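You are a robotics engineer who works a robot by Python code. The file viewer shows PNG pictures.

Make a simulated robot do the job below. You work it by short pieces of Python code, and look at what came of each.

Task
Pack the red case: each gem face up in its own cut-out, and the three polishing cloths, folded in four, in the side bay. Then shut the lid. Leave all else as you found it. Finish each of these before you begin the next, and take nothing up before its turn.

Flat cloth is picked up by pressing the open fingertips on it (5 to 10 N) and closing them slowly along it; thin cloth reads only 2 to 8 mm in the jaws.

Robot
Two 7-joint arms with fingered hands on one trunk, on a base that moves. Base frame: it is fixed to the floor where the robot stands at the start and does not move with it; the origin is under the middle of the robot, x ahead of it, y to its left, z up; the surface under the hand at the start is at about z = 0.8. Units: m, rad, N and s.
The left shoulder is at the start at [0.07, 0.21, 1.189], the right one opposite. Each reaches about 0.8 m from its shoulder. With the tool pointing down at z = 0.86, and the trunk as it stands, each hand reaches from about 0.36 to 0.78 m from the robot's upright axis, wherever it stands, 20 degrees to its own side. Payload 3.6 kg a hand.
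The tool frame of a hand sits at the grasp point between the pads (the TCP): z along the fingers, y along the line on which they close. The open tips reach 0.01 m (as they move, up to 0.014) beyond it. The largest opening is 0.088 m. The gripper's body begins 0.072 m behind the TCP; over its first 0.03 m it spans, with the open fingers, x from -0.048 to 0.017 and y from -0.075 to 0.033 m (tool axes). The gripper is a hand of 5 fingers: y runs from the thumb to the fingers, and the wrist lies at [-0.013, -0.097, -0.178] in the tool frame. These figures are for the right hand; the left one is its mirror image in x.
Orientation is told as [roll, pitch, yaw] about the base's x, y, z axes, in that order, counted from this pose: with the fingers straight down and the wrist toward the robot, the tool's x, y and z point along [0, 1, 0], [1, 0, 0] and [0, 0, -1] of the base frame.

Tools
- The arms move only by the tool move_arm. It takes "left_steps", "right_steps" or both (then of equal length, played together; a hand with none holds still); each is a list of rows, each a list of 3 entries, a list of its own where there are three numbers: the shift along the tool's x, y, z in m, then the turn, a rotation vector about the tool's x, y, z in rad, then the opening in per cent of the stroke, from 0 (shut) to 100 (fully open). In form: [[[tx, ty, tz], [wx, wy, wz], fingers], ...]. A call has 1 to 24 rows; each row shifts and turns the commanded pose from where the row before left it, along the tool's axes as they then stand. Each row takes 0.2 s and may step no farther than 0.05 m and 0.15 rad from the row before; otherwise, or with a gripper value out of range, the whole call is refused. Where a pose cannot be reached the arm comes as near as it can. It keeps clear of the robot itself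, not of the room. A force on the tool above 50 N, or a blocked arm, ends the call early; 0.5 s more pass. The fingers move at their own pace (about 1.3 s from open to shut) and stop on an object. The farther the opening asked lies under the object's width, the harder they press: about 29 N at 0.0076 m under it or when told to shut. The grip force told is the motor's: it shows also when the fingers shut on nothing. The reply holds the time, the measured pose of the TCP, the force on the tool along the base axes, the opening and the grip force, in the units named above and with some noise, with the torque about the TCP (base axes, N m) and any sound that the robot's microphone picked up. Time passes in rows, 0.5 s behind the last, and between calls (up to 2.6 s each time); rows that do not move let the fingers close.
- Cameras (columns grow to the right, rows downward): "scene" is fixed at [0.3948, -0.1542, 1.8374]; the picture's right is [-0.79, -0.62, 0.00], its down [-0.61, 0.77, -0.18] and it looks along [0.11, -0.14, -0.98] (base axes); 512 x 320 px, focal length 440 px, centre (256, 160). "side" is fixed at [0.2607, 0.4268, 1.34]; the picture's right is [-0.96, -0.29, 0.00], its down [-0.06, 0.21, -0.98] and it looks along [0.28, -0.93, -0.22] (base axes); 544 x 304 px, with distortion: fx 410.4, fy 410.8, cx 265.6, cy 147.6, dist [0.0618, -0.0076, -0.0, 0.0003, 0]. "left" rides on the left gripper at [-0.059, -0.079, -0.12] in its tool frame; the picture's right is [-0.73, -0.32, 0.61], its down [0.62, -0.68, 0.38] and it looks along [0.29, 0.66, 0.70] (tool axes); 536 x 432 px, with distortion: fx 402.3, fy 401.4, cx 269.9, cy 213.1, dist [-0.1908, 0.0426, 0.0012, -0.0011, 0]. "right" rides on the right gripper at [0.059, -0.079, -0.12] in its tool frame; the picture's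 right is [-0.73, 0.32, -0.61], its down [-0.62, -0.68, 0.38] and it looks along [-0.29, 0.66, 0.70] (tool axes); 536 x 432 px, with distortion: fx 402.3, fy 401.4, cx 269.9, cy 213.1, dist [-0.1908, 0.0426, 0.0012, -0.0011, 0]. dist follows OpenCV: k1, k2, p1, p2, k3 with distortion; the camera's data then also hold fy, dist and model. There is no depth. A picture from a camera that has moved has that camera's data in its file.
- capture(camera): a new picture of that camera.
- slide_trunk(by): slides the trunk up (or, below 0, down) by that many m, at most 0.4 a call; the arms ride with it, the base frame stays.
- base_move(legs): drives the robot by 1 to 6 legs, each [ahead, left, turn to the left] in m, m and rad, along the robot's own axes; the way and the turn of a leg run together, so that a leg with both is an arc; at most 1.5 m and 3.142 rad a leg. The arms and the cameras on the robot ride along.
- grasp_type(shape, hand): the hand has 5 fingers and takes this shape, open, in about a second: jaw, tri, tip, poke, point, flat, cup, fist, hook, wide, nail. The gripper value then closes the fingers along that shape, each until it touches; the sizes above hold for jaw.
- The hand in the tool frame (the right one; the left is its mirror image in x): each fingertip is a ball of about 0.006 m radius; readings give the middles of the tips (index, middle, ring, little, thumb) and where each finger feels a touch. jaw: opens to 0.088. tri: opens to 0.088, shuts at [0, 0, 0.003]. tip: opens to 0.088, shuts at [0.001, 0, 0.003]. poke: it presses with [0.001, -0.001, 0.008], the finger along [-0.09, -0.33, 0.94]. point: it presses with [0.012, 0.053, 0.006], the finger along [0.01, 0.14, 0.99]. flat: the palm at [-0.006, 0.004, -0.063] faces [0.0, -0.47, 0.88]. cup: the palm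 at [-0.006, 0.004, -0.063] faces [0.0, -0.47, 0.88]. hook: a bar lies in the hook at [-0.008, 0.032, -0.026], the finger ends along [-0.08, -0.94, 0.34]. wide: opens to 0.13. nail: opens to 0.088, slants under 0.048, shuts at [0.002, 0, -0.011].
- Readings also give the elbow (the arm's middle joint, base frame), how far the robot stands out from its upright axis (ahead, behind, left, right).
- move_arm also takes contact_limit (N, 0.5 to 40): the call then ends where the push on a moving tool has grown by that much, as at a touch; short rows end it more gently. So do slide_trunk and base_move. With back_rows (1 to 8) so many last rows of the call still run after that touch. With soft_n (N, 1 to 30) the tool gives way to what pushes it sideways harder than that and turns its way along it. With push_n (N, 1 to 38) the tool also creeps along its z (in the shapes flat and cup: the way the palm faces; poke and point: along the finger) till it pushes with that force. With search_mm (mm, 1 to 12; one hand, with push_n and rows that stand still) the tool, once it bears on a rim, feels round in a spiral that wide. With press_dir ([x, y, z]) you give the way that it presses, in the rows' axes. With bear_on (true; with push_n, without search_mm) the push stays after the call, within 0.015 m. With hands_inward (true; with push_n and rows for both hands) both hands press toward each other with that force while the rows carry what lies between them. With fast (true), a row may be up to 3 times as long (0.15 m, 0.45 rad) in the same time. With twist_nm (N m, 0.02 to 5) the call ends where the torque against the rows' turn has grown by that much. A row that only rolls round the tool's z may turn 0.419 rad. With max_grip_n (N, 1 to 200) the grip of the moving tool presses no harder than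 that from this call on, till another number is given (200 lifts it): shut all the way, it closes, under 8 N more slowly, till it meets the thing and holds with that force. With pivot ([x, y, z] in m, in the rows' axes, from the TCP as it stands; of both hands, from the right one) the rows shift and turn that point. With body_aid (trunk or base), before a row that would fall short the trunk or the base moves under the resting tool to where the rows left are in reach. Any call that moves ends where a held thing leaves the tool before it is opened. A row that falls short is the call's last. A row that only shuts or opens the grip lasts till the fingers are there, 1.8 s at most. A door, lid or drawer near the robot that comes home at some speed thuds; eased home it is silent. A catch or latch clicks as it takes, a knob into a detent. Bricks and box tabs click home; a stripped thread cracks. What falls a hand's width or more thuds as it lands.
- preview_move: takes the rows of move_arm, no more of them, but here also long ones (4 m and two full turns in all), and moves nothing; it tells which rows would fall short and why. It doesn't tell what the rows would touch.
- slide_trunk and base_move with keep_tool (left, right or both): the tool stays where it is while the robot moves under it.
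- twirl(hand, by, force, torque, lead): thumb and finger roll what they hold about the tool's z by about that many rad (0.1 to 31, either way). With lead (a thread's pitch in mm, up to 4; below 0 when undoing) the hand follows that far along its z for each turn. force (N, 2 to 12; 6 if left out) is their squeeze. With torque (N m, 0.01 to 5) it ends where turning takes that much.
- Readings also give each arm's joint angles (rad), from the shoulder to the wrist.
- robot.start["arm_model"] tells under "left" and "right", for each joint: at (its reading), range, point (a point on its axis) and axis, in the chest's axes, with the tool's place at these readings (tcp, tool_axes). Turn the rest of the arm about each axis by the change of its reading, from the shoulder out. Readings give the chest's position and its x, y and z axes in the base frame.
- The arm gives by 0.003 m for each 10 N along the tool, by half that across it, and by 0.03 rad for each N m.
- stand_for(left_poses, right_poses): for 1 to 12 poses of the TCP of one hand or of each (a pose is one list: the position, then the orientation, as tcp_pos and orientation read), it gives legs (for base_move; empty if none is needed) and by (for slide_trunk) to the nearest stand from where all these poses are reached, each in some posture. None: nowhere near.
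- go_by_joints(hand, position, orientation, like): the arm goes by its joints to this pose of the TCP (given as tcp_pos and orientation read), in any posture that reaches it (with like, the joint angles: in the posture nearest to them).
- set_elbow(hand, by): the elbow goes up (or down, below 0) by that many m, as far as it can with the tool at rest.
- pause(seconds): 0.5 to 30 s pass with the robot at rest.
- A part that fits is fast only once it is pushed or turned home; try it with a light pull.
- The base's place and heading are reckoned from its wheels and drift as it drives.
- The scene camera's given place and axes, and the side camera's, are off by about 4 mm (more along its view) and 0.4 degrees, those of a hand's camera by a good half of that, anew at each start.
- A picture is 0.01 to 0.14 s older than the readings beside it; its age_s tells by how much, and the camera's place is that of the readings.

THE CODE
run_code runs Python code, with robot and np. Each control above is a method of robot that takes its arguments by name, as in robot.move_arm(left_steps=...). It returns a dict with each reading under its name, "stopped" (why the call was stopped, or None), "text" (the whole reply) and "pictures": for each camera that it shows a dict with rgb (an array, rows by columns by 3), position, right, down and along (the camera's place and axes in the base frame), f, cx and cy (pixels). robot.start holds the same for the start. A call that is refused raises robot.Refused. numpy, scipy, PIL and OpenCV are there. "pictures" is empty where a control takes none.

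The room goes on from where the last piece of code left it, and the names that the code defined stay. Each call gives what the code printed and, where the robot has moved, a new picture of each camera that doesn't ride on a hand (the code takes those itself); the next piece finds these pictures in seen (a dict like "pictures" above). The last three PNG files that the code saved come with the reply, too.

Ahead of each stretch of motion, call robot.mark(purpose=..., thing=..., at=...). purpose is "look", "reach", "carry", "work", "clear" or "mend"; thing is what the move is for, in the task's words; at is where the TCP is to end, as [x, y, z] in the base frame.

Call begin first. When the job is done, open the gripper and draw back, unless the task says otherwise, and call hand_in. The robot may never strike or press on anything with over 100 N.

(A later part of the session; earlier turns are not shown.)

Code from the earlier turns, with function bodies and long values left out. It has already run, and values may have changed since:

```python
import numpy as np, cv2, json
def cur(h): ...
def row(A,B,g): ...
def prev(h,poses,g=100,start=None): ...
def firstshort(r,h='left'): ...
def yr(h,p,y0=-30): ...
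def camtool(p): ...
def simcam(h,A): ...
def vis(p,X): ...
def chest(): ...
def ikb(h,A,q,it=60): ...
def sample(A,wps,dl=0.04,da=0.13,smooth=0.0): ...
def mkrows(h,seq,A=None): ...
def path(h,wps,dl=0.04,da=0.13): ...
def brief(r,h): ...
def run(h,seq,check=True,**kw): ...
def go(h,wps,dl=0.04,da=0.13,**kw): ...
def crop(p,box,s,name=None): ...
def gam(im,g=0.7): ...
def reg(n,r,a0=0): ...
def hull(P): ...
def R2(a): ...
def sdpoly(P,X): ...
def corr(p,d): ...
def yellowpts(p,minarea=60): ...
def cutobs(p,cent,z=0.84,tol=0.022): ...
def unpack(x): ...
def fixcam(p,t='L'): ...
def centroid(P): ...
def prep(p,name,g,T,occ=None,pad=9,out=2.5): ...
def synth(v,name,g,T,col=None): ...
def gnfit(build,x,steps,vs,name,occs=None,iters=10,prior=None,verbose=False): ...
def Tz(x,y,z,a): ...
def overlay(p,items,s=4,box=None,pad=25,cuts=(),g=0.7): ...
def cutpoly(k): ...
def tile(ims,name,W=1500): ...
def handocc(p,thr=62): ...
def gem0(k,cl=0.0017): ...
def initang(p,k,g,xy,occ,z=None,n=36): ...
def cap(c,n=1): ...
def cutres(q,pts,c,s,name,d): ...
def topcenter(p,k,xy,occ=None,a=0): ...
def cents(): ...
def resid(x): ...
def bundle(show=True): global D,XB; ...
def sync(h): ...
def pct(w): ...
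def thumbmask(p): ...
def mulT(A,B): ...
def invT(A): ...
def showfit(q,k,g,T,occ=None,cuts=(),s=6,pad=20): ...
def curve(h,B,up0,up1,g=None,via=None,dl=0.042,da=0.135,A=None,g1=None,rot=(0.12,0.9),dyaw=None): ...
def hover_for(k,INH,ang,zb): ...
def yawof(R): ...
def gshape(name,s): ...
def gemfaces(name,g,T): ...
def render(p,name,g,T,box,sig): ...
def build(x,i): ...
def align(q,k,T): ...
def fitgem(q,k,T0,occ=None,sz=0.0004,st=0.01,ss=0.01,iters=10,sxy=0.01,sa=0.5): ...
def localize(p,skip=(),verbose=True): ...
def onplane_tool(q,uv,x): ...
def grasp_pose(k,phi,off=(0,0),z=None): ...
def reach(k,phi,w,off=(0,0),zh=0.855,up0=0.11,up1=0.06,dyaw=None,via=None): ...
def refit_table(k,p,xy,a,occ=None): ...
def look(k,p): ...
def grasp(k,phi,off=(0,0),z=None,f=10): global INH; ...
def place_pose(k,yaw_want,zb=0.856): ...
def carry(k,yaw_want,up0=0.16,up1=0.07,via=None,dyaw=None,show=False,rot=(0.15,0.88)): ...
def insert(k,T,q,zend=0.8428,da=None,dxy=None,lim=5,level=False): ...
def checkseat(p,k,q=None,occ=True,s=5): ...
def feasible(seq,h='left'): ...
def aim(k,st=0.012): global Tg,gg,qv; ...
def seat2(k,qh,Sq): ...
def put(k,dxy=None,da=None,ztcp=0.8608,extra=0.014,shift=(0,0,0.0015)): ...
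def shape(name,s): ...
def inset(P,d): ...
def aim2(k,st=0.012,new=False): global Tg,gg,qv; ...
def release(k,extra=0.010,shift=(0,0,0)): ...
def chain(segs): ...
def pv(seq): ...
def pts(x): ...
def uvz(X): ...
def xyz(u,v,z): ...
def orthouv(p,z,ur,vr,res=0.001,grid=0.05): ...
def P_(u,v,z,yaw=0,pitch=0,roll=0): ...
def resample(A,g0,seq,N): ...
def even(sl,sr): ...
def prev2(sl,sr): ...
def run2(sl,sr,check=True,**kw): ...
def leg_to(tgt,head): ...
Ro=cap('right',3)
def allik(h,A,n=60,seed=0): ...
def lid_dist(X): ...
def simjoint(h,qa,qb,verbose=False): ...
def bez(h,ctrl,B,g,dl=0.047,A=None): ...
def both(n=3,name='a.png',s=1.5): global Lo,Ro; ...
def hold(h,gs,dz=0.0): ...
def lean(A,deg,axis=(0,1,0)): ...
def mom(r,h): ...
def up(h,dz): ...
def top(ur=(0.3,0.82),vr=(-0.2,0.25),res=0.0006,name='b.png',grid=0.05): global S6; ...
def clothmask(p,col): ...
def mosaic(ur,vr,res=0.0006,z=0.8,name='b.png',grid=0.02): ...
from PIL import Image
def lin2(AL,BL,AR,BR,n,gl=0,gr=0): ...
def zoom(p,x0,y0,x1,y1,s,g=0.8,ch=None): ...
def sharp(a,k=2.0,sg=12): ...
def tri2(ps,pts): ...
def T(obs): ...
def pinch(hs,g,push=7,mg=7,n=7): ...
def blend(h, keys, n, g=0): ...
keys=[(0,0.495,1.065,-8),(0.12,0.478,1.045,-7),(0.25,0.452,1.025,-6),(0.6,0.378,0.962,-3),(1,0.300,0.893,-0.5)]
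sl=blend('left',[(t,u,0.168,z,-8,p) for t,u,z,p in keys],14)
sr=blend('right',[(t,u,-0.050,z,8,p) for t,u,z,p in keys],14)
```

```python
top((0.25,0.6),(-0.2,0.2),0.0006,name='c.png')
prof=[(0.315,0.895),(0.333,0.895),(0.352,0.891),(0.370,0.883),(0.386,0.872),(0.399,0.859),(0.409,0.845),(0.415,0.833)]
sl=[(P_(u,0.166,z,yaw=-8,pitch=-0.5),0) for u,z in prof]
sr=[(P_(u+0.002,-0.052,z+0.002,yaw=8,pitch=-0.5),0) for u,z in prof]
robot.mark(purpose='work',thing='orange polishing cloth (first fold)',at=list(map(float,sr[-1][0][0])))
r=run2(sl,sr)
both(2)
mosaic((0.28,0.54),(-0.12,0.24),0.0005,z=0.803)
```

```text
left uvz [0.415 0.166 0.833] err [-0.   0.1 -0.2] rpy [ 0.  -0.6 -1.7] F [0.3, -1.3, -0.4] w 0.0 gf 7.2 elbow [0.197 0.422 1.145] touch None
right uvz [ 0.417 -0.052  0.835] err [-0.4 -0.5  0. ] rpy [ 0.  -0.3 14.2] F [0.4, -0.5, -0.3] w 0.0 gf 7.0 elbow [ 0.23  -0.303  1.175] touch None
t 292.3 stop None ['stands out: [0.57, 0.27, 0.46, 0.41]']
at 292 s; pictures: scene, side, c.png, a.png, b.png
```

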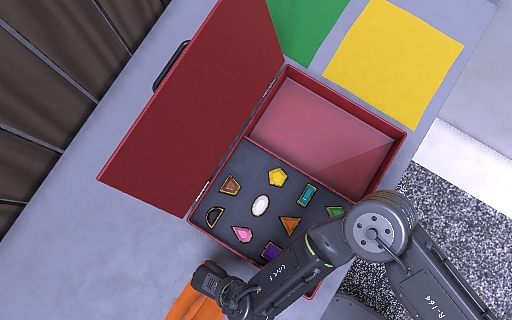

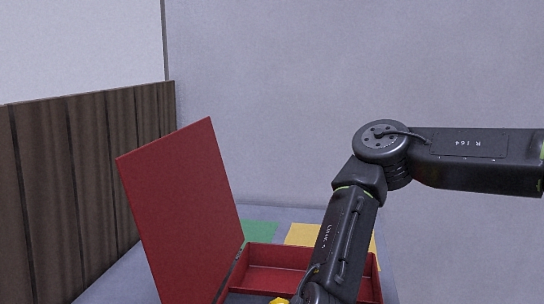

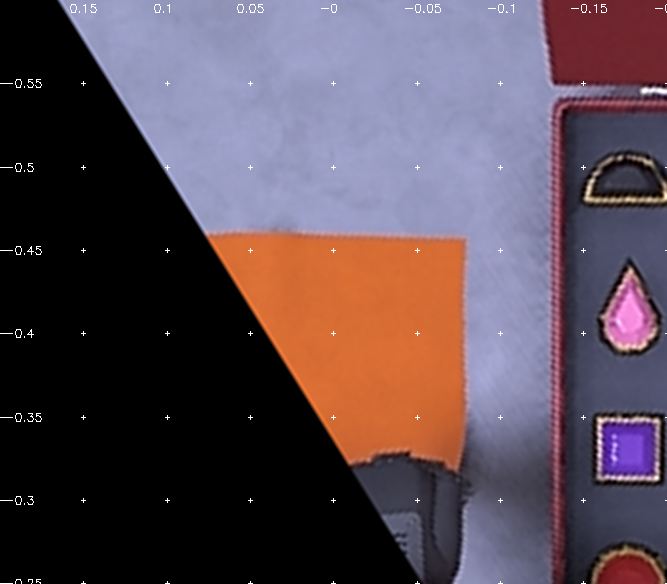

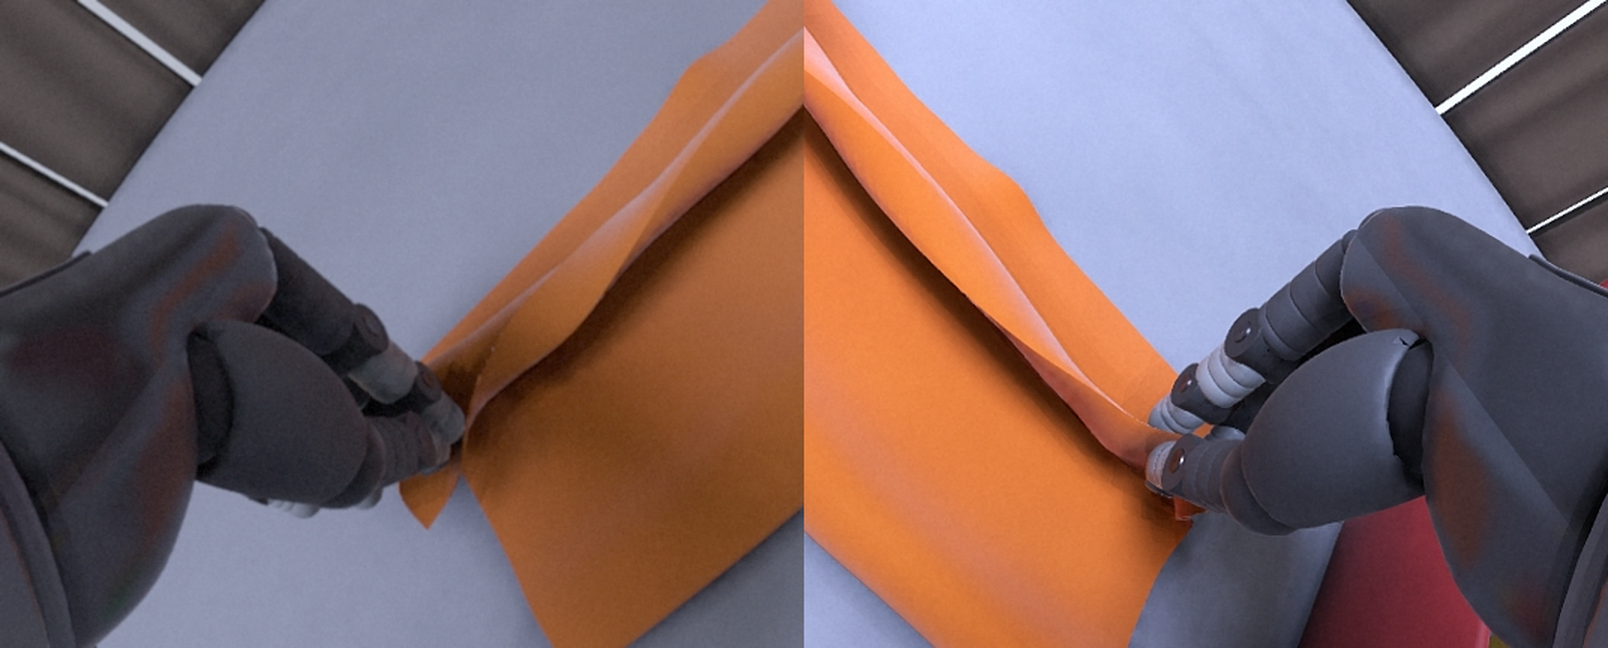

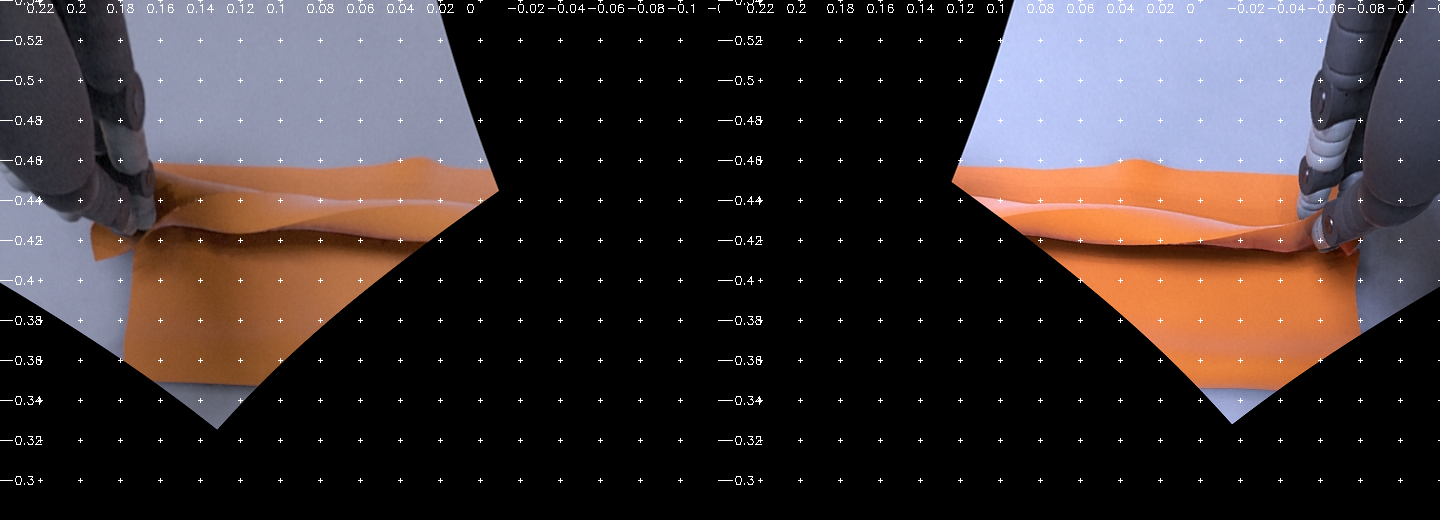

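```python
prof=[(0.408,0.834),(0.401,0.832),(0.398,0.826)]
sl=[(P_(u,0.165,z,yaw=-8,pitch=-0.5),0) for u,z in prof]
sr=[(P_(u+0.002,-0.053,z,yaw=8,pitch=-0.5),0) for u,z in prof]
r=run2(sl,sr)
both(2)
mosaic((0.28,0.54),(-0.12,0.24),0.0005,z=0.803)
```

```text
left uvz [0.398 0.166 0.826] err [-0.2  0.6 -0.1] rpy [ 0.  -0.6 -1.7] F [0.1, -1.0, 0.1] w 0.0 gf 6.8 elbow [0.192 0.426 1.139] touch None
right uvz [ 0.4   -0.053  0.826] err [-0.   0.  -0.1] rpy [ 0.1 -0.4 14.2] F [0.4, 0.1, -0.2] w 0.0 gf 6.7 elbow [ 0.226 -0.309  1.166] touch None
t 293.7 stop None ['stands out: [0.56, 0.27, 0.47, 0.41]']
at 294 s; pictures: scene, side, a.png, b.png
```

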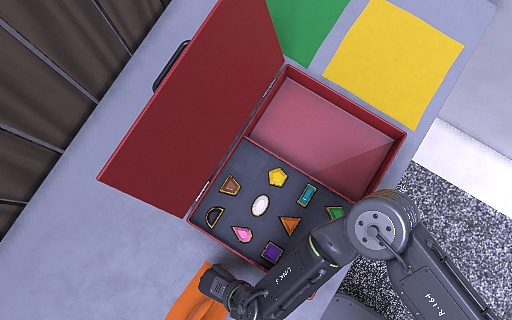

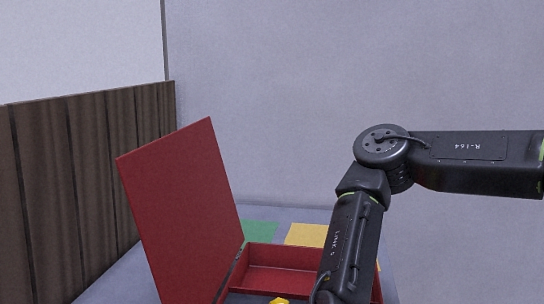

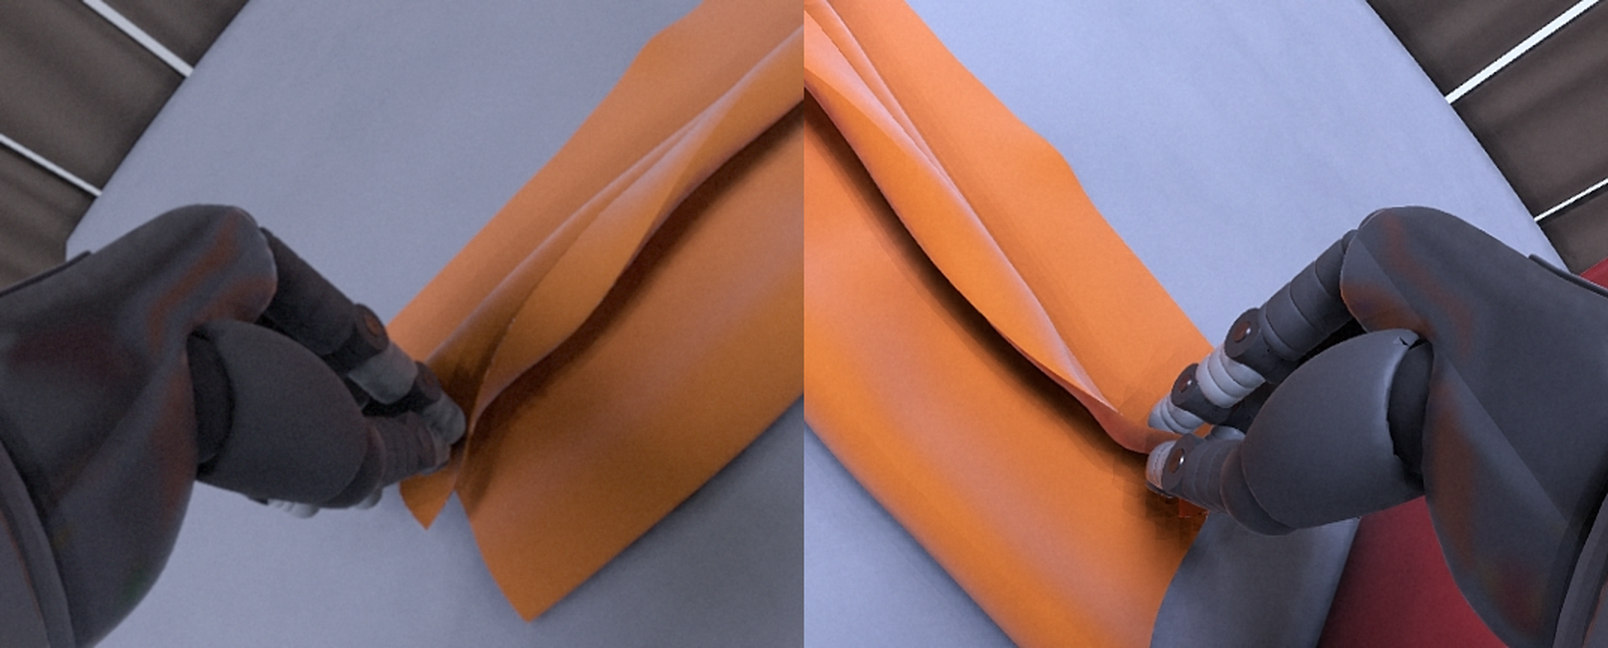

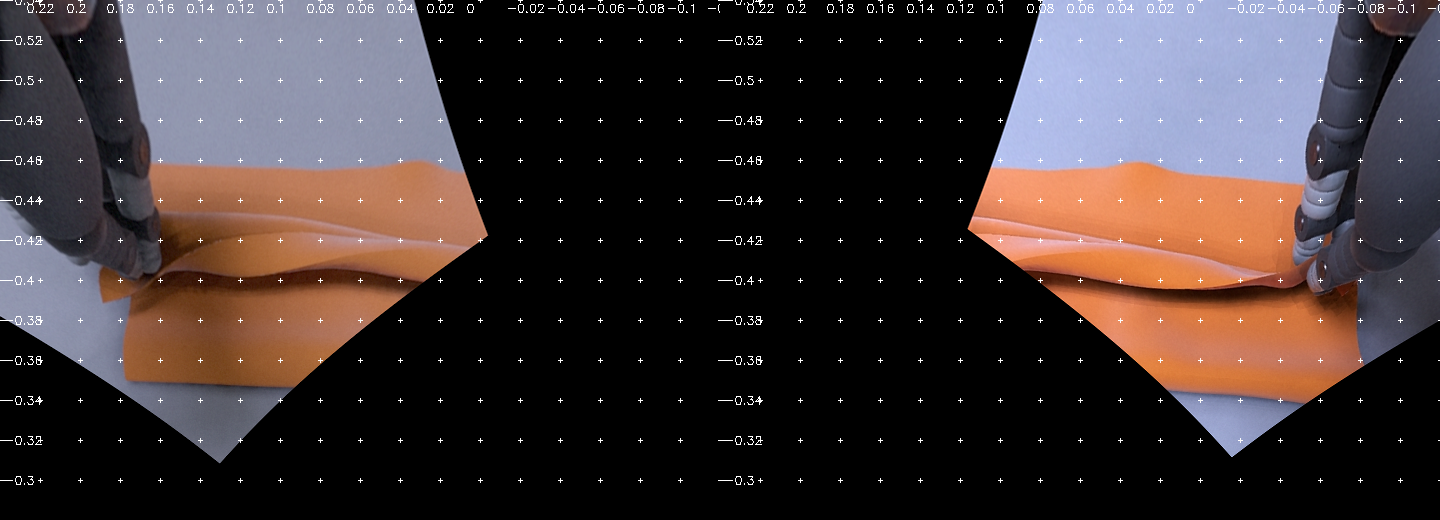

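```python
prof=[(0.392,0.846),(0.376,0.868),(0.352,0.884),(0.326,0.888),(0.305,0.880),(0.300,0.874),(0.318,0.876),(0.338,0.875),(0.354,0.869),(0.368,0.861),(0.379,0.851),(0.388,0.841),(0.393,0.832)]
sl=[(P_(u,0.165,z,yaw=-8,pitch=-0.5),0) for u,z in prof]
sr=[(P_(u-0.004,-0.053,z,yaw=8,pitch=-0.5),0) for u,z in prof]
robot.mark(purpose='mend',thing='orange polishing cloth (first fold)',at=list(map(float,sr[-1][0][0])))
r=run2(sl,sr)
both(2)
mosaic((0.28,0.54),(-0.12,0.24),0.0005,z=0.803)
```

```text
left uvz [0.393 0.166 0.832] err [-0.4  0.6 -0.1] rpy [ 0.  -0.6 -1.7] F [0.0, -1.5, -0.7] w 0.0 gf 7.0 elbow [0.19  0.43  1.141] touch None
right uvz [ 0.389 -0.052  0.833] err [-0.2  0.4  0.5] rpy [ 0.1 -0.4 14.2] F [0.3, 0.1, 0.6] w 0.0 gf 7.1 elbow [ 0.223 -0.315  1.168] touch None
t 296.9 stop None ['stands out: [0.55, 0.27, 0.47, 0.42]']
at 297 s; pictures: scene, side, a.png, b.png
```

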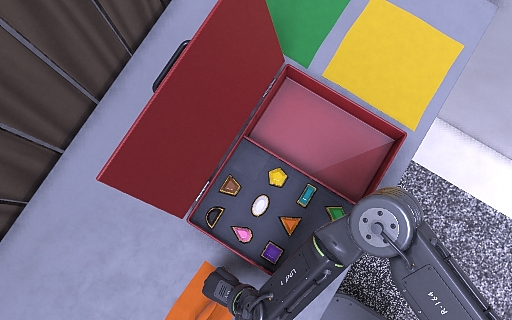

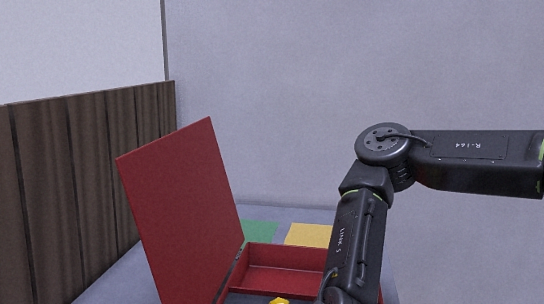

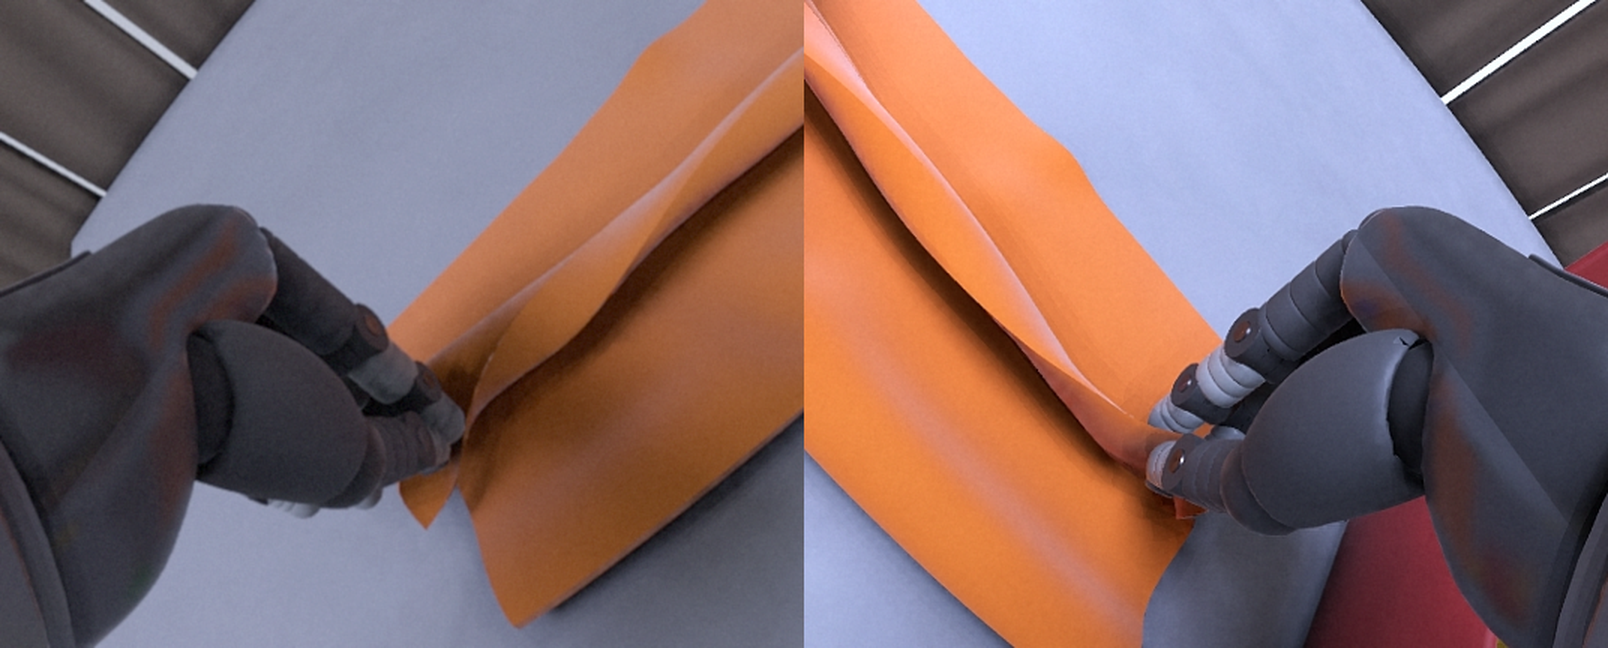

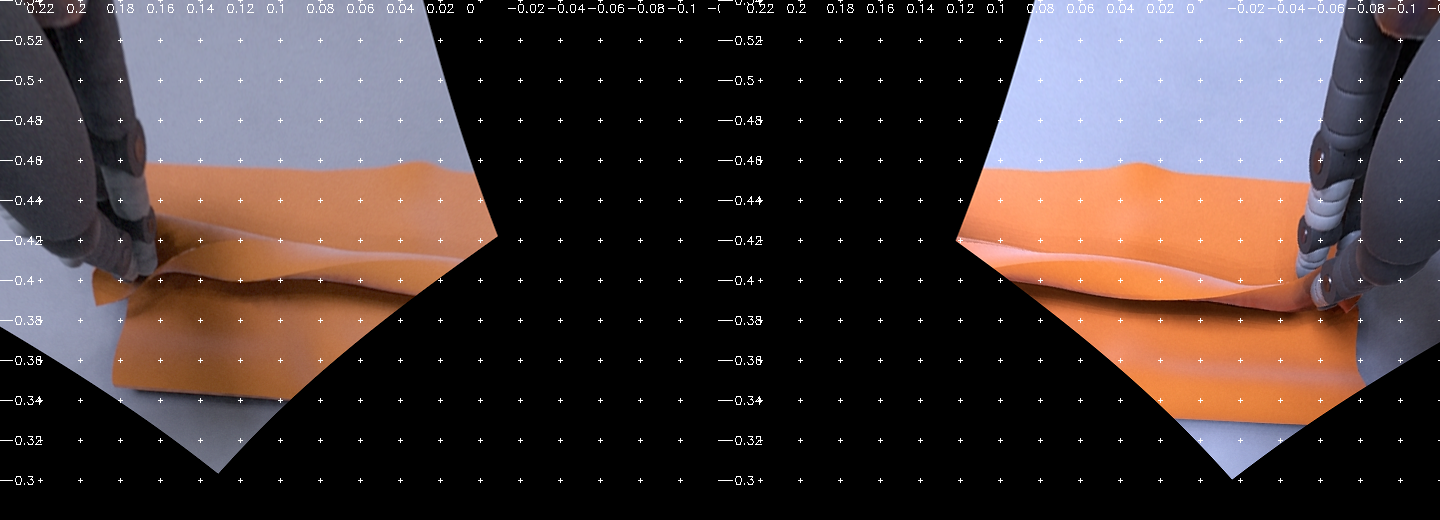

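```python
prof=[(0.394,0.832),(0.395,0.833),(0.397,0.838),(0.399,0.856),(0.40,0.88)]
sl=[(P_(u,0.165,z,yaw=-8,pitch=-0.5),35) for u,z in prof]
sr=[(P_(u-0.004,-0.053,z,yaw=8,pitch=-0.5),35) for u,z in prof]
robot.mark(purpose='clear',thing='orange polishing cloth',at=list(map(float,sr[-1][0][0])))
r=run2(sl,sr)
both(2)
mosaic((0.28,0.54),(-0.12,0.24),0.0005,z=0.803)
```

```text
left uvz [0.4   0.165 0.88 ] err [-0.5  0.4  0. ] rpy [ 0.  -0.7 -1.7] F [-0.4, -1.2, -0.9] w 0.0304 gf 0.0 elbow [0.19  0.437 1.171] touch None
right uvz [ 0.395 -0.053  0.88 ] err [-0.6 -0.1 -0.1] rpy [ 0.1 -0.4 14.2] F [0.5, -0.4, -0.7] w 0.0308 gf 0.1 elbow [ 0.222 -0.321  1.202] touch None
t 298.7 stop None ['stands out: [0.57, 0.27, 0.48, 0.43]']
at 299 s; pictures: scene, side, a.png, b.png
```

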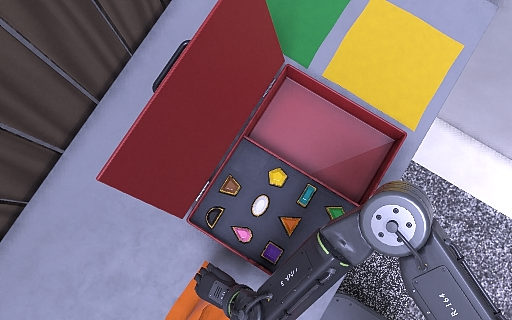

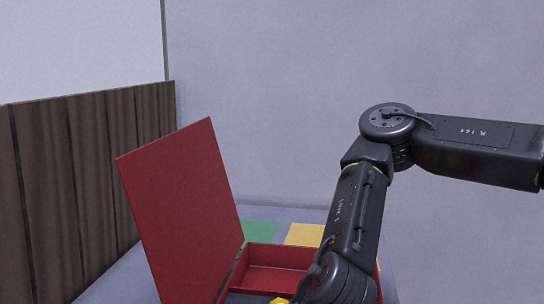

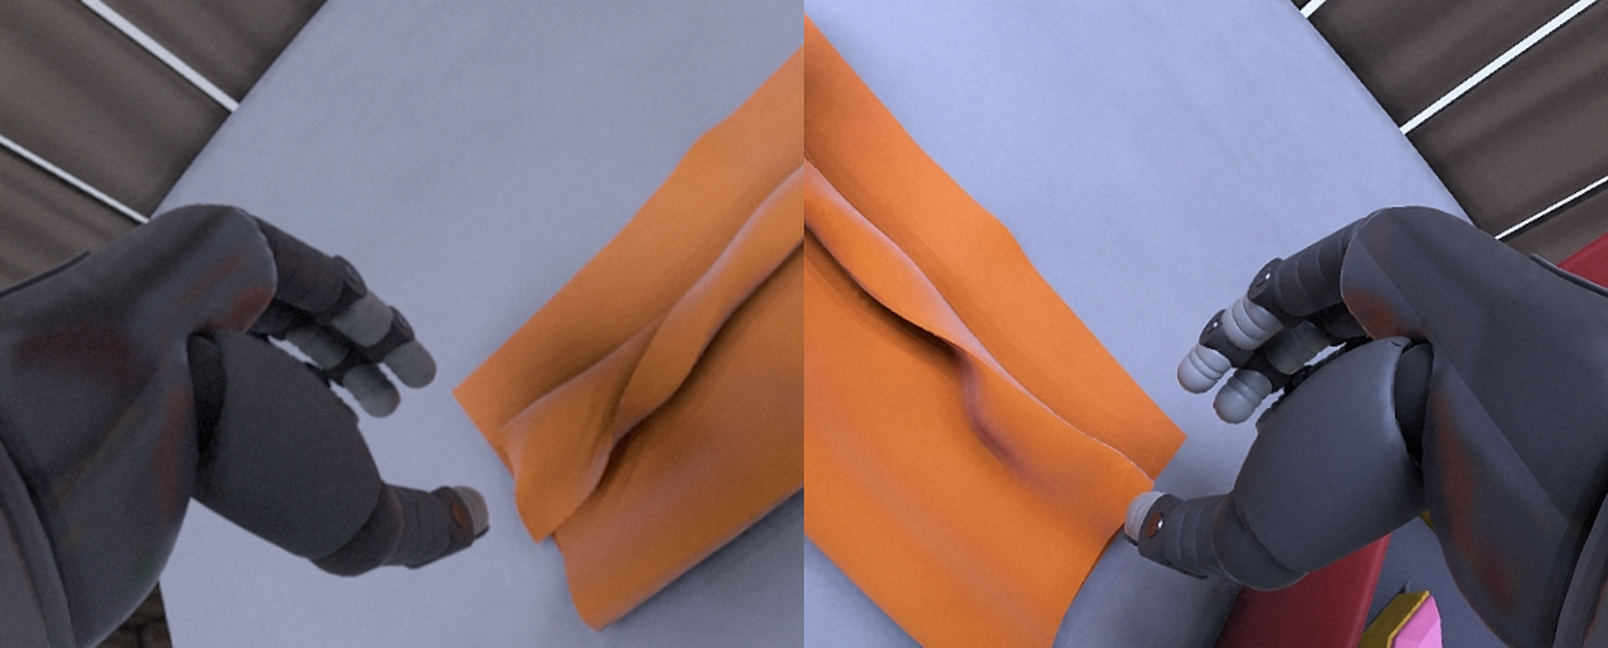

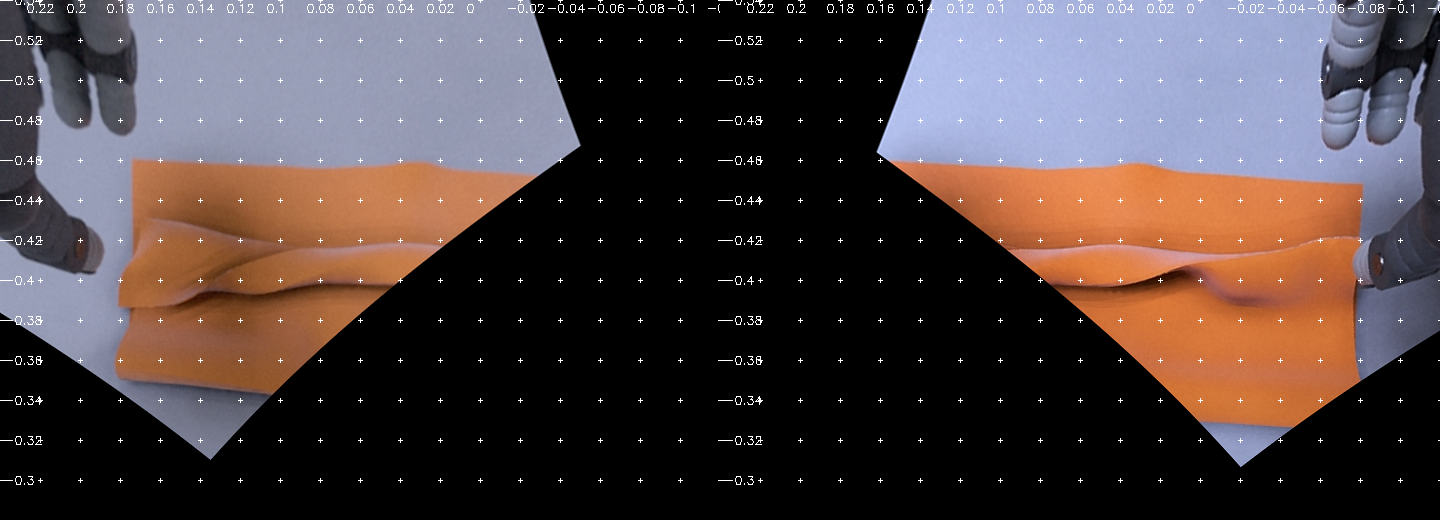

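```python
def spread_pose(tu,tv,tz,g,yaw,dz):
    f=g/100; yt=-(0.0063+0.0437*f); yf=0.006+0.043*f; zt=0.003-0.002*f; zf=0.0035-0.001*f
    pit=-np.degrees(np.arcsin((dz+zf-zt)/(yf-yt)))
    A=P_(tu,tv,tz,yaw=yaw,pitch=pit)
    return (A[0]-A[1]@np.array([0,yt,zt]),A[1])
tu,tv=0.358,0.142
H=spread_pose(tu,tv,0.8095,8,0,0.003)
seq=curve('left',H,0.0,0.035,g=8,dl=0.025)
robot.mark(purpose='work',thing='orange polishing cloth (smooth the hem)',at=list(map(float,spread_pose(tu,tv,0.808,100,0,0.001)[0])))
r=run('left',seq)
print(r['left_fingertips'])
both(2)
```

```text
left t 300.3 pos [0.348 0.183 0.814] rpy [  0.1 -10.8   6.4] err mm [-0.7  0.6 -0. ] deg [ 0.1 -0.   0. ] F [0.1, -1.4, -0.2] w 0.0085 gf 6.9 stop None
    ["left joints allow a turn about the tool's z of: [1.396, -0.175]"]
[[-0.0046, 0.0078, 0.0028], [0.0095, 0.0104, 0.0031], [0.023, 0.0065, 0.0001], [0.0353, 0.0095, -0.0104], [-0.0002, -0.0091, 0.0024]]
at 301 s; pictures: scene, side, a.png
```

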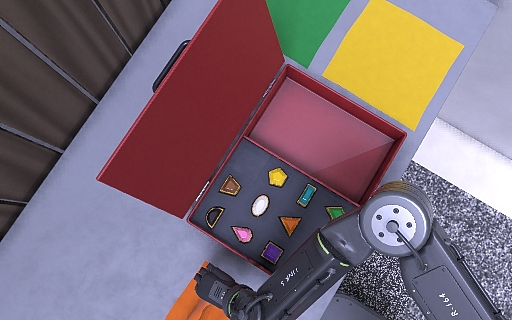

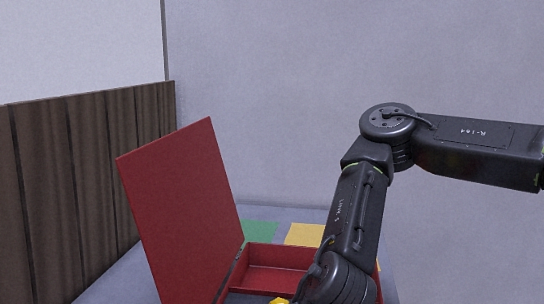

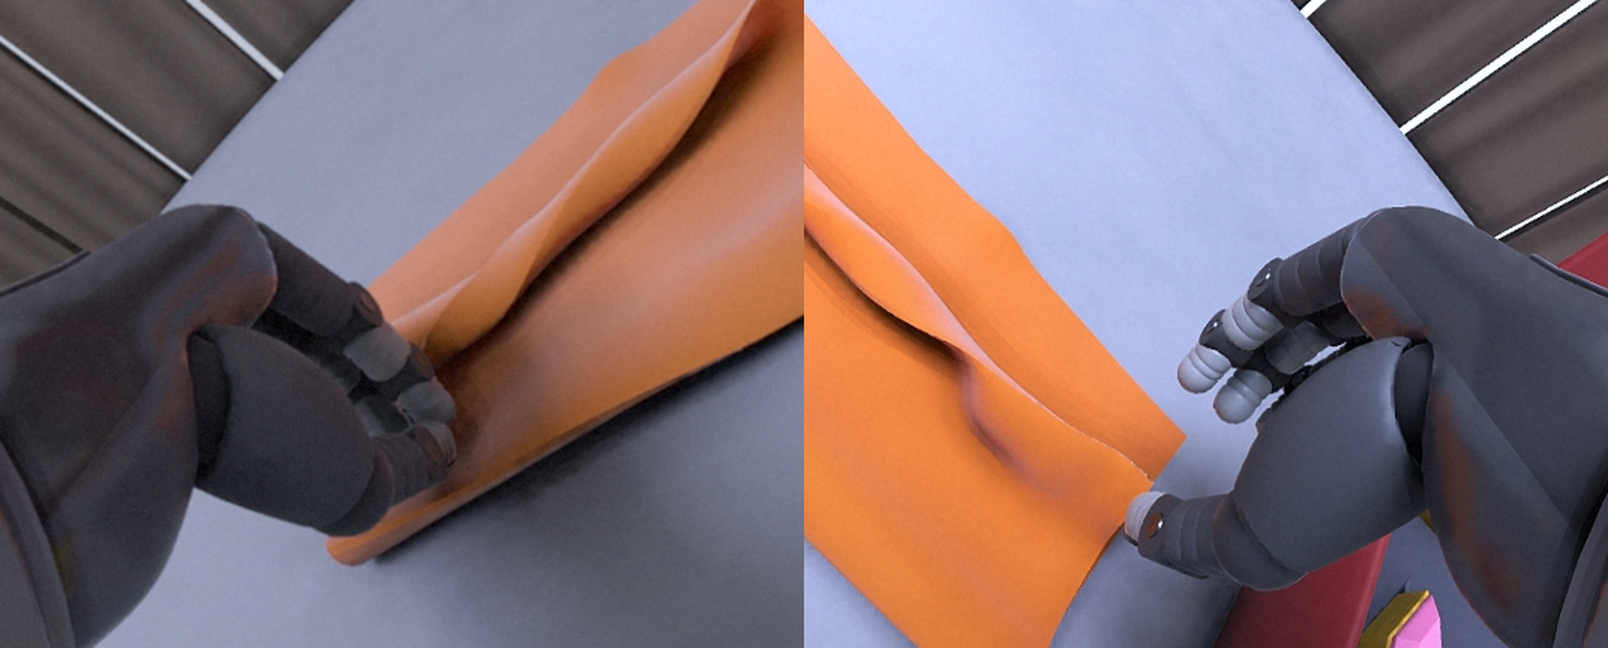

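```python
gs=[18,28,40,52,64,76,88,100,100]
seq=[(spread_pose(tu,tv,0.8078,g,0,0.003-0.0015*g/100),g) for g in gs]
r=run('left',seq)
print(r['left_fingertips'],r['left_force'])
both(2)
mosaic((0.28,0.54),(-0.12,0.24),0.0005,z=0.803)
```

```text
left t 303.0 pos [0.39  0.187 0.81 ] rpy [-0.3 -1.9  6.4] err mm [0.1 0.4 0.1] deg [-0.3 -0.2  0. ] F [-0.5, -1.2, -0.2] w 0.0862 gf 0.1 stop None
    ["left joints allow a turn about the tool's z of: [0.873, -1.92]"]
[[-0.0049, 0.05, 0.0013], [0.009, 0.051, 0.0028], [0.0237, 0.0512, 0.0005], [0.0369, 0.0479, -0.0163], [-0.0009, -0.0506, 0.0007]] [-0.5, -1.2, -0.2]
at 305 s; pictures: scene, side, a.png, b.png
```

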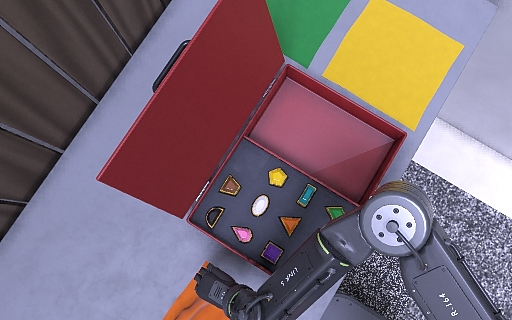

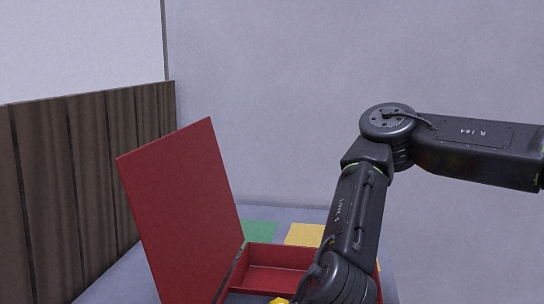

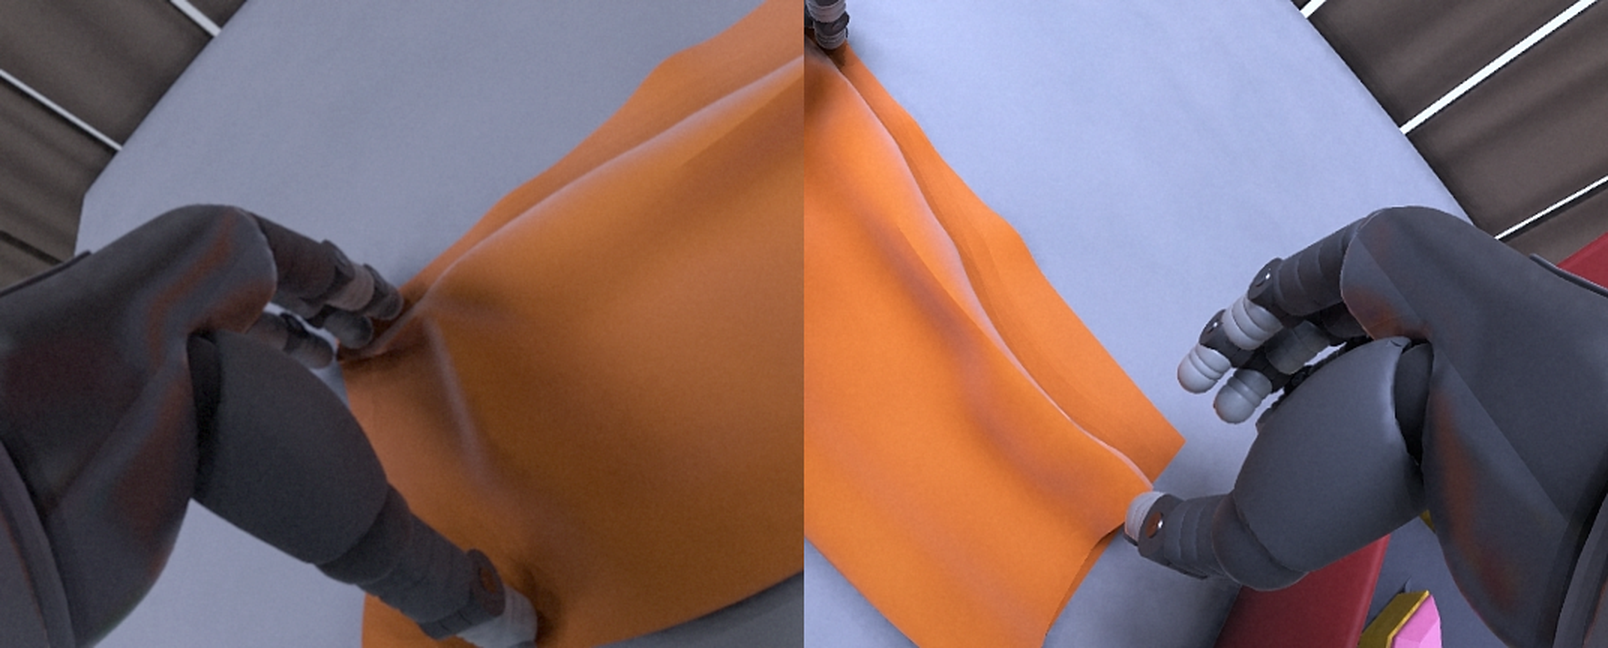

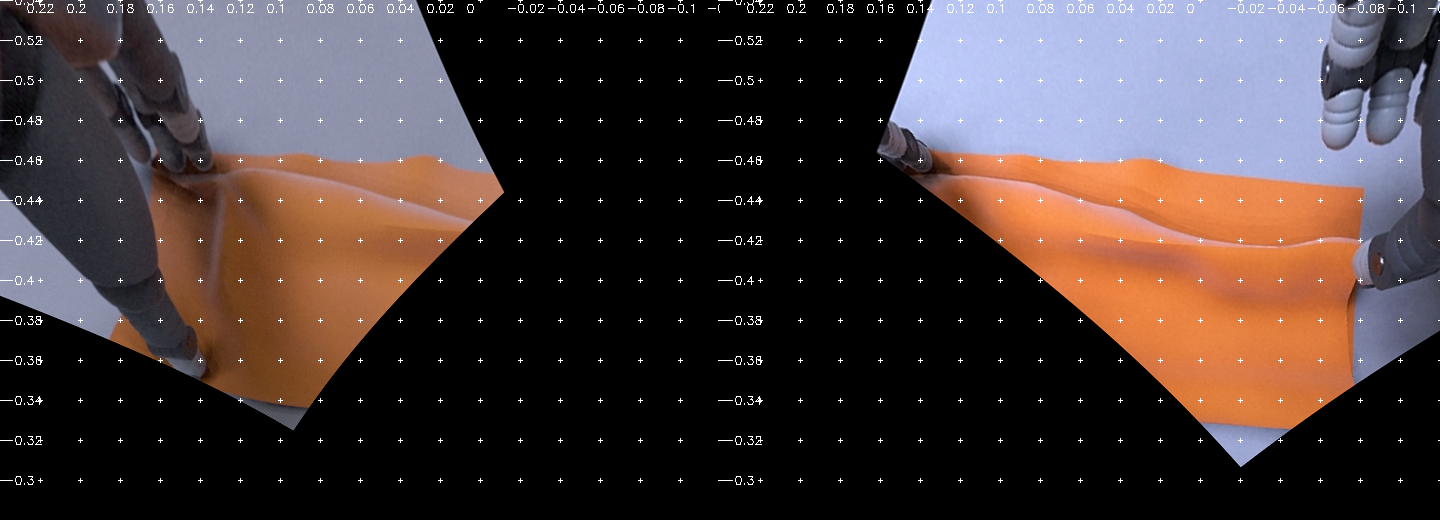

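```python
A=cur('left')
B=P_(0.41,0.15,0.89,yaw=-45,pitch=-0.5)
seq=curve('left',B,0.05,0.0,g=35,g1=None,rot=(0.3,1.0))
seq=[(p,100 if i<2 else 35) for i,(p,g) in enumerate(seq)]
print([np.round(uvz(s[0][0]),3) for s in seq])
robot.mark(purpose='clear',thing='orange polishing cloth',at=list(map(float,B[0])))
r=run('left',seq)
both(3)
mosaic((0.28,0.54),(-0.12,0.24),0.0005,z=0.803)
c=sharp(zoom(Ro,60,200,320,432,4,0.9),1.5,20); Image.fromarray(c).save('c.png')
```

```text
[array([0.408, 0.143, 0.834]), array([0.408, 0.143, 0.846]), array([0.409, 0.144, 0.855]), array([0.409, 0.145, 0.862]), array([0.409, 0.146, 0.87 ]), array([0.409, 0.148, 0.878]), array([0.41, 0.15, 0.89])]
left t 307.8 pos [0.391 0.195 0.89 ] rpy [ -0.1  -0.5 -38.6] err mm [ 0.2  0.7 -0.3] deg [-0.1  0.1 -0. ] F [0.2, -0.7, -0.3] w 0.0306 gf 0.0 stop None
    ["left joints allow a turn about the tool's z of: [0.0, -2.618]"]
at 308 s; pictures: scene, side, a.png, b.png, c.png
```

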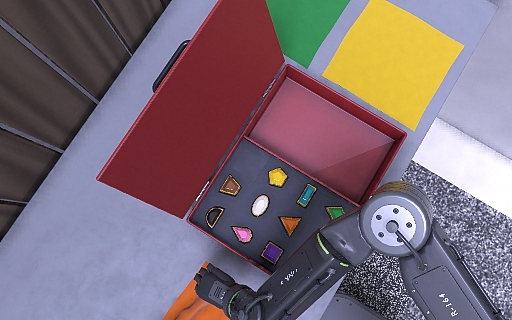

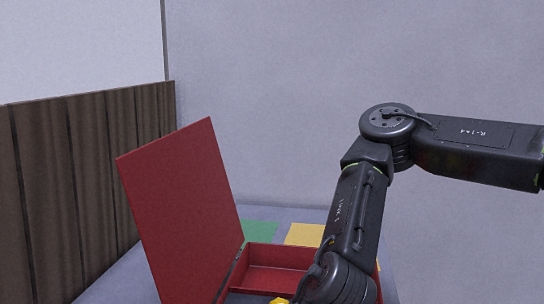

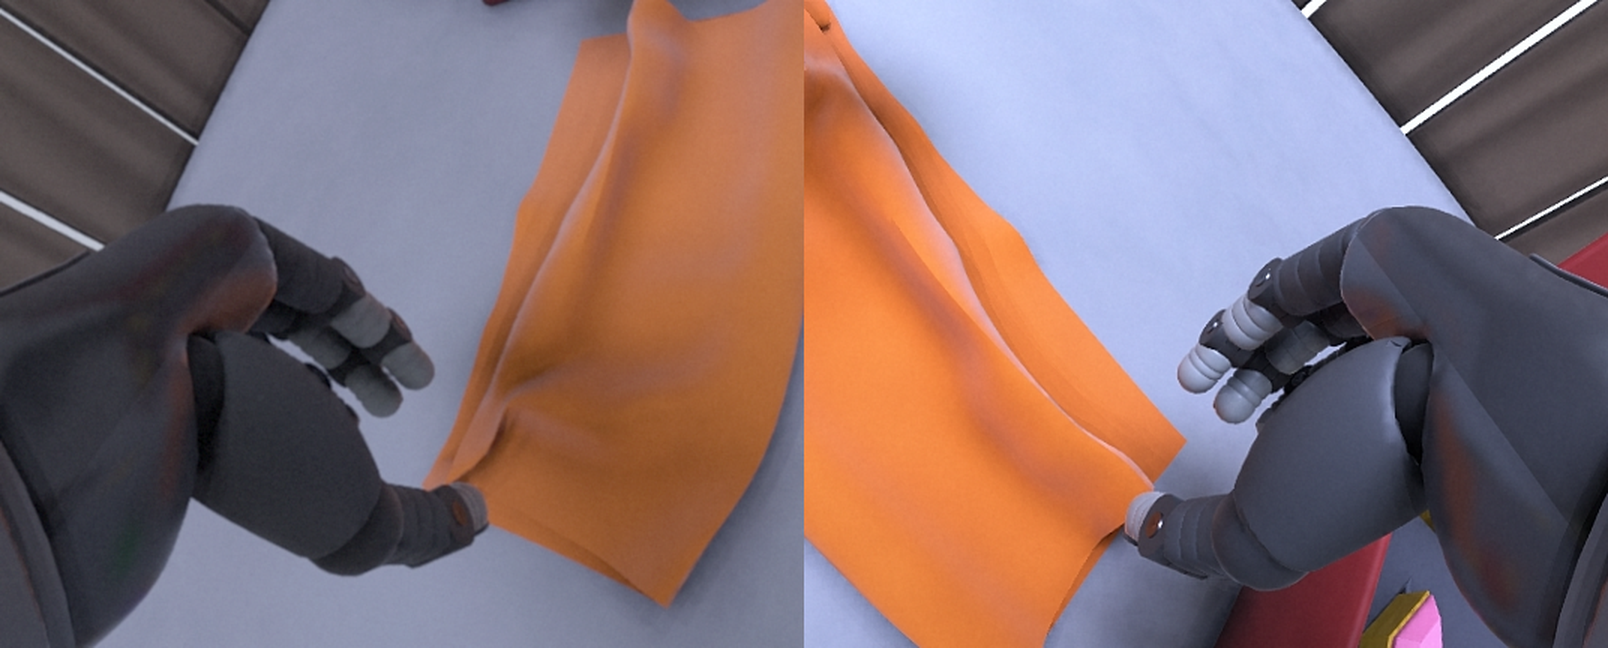

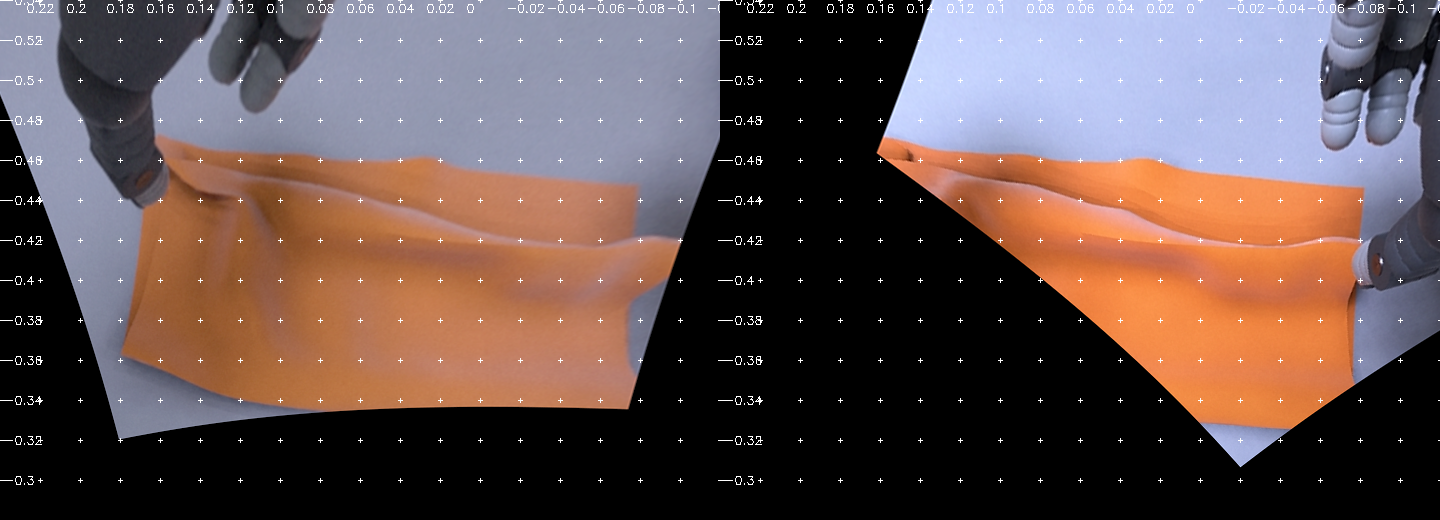

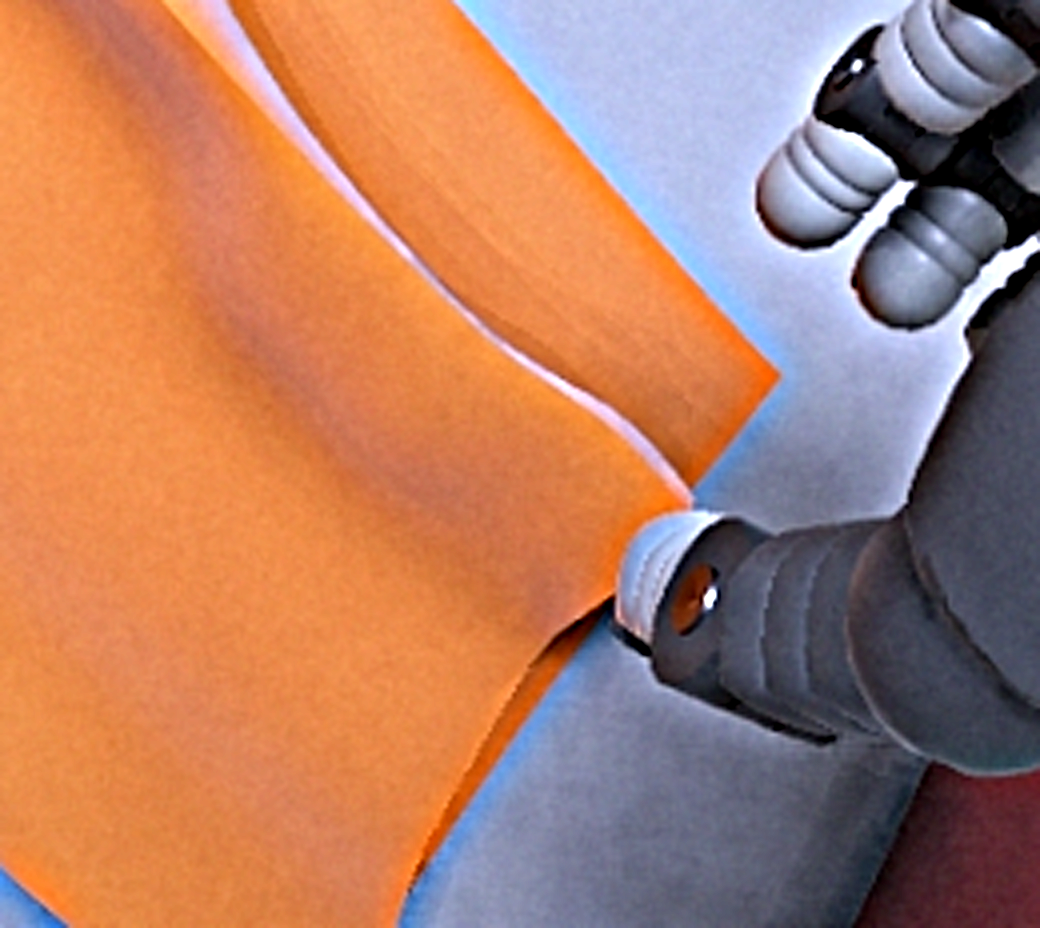

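```python
AL=cur('left');AR=cur('right')
l0=uvz(AL[0]); r0=uvz(AR[0])
sl=blend('left',[(0,*l0,-45,-0.5),(0.5,0.362,0.135,0.882,-78,-0.5),(0.8,0.347,0.085,0.862,-92,-0.5),(1,0.346,0.051,0.836,-93,-0.5)],13,35)
sr=blend('right',[(0,*r0,8,-0.5),(0.5,0.422,-0.045,0.885,54,-0.5),(0.8,0.431,0.008,0.865,80,-0.5),(1,0.431,0.046,0.836,87,-0.5)],13,35)
print(prev2(sl,sr))
```

```text
['every row is in reach']
at 308 s; pictures: scene, side
```

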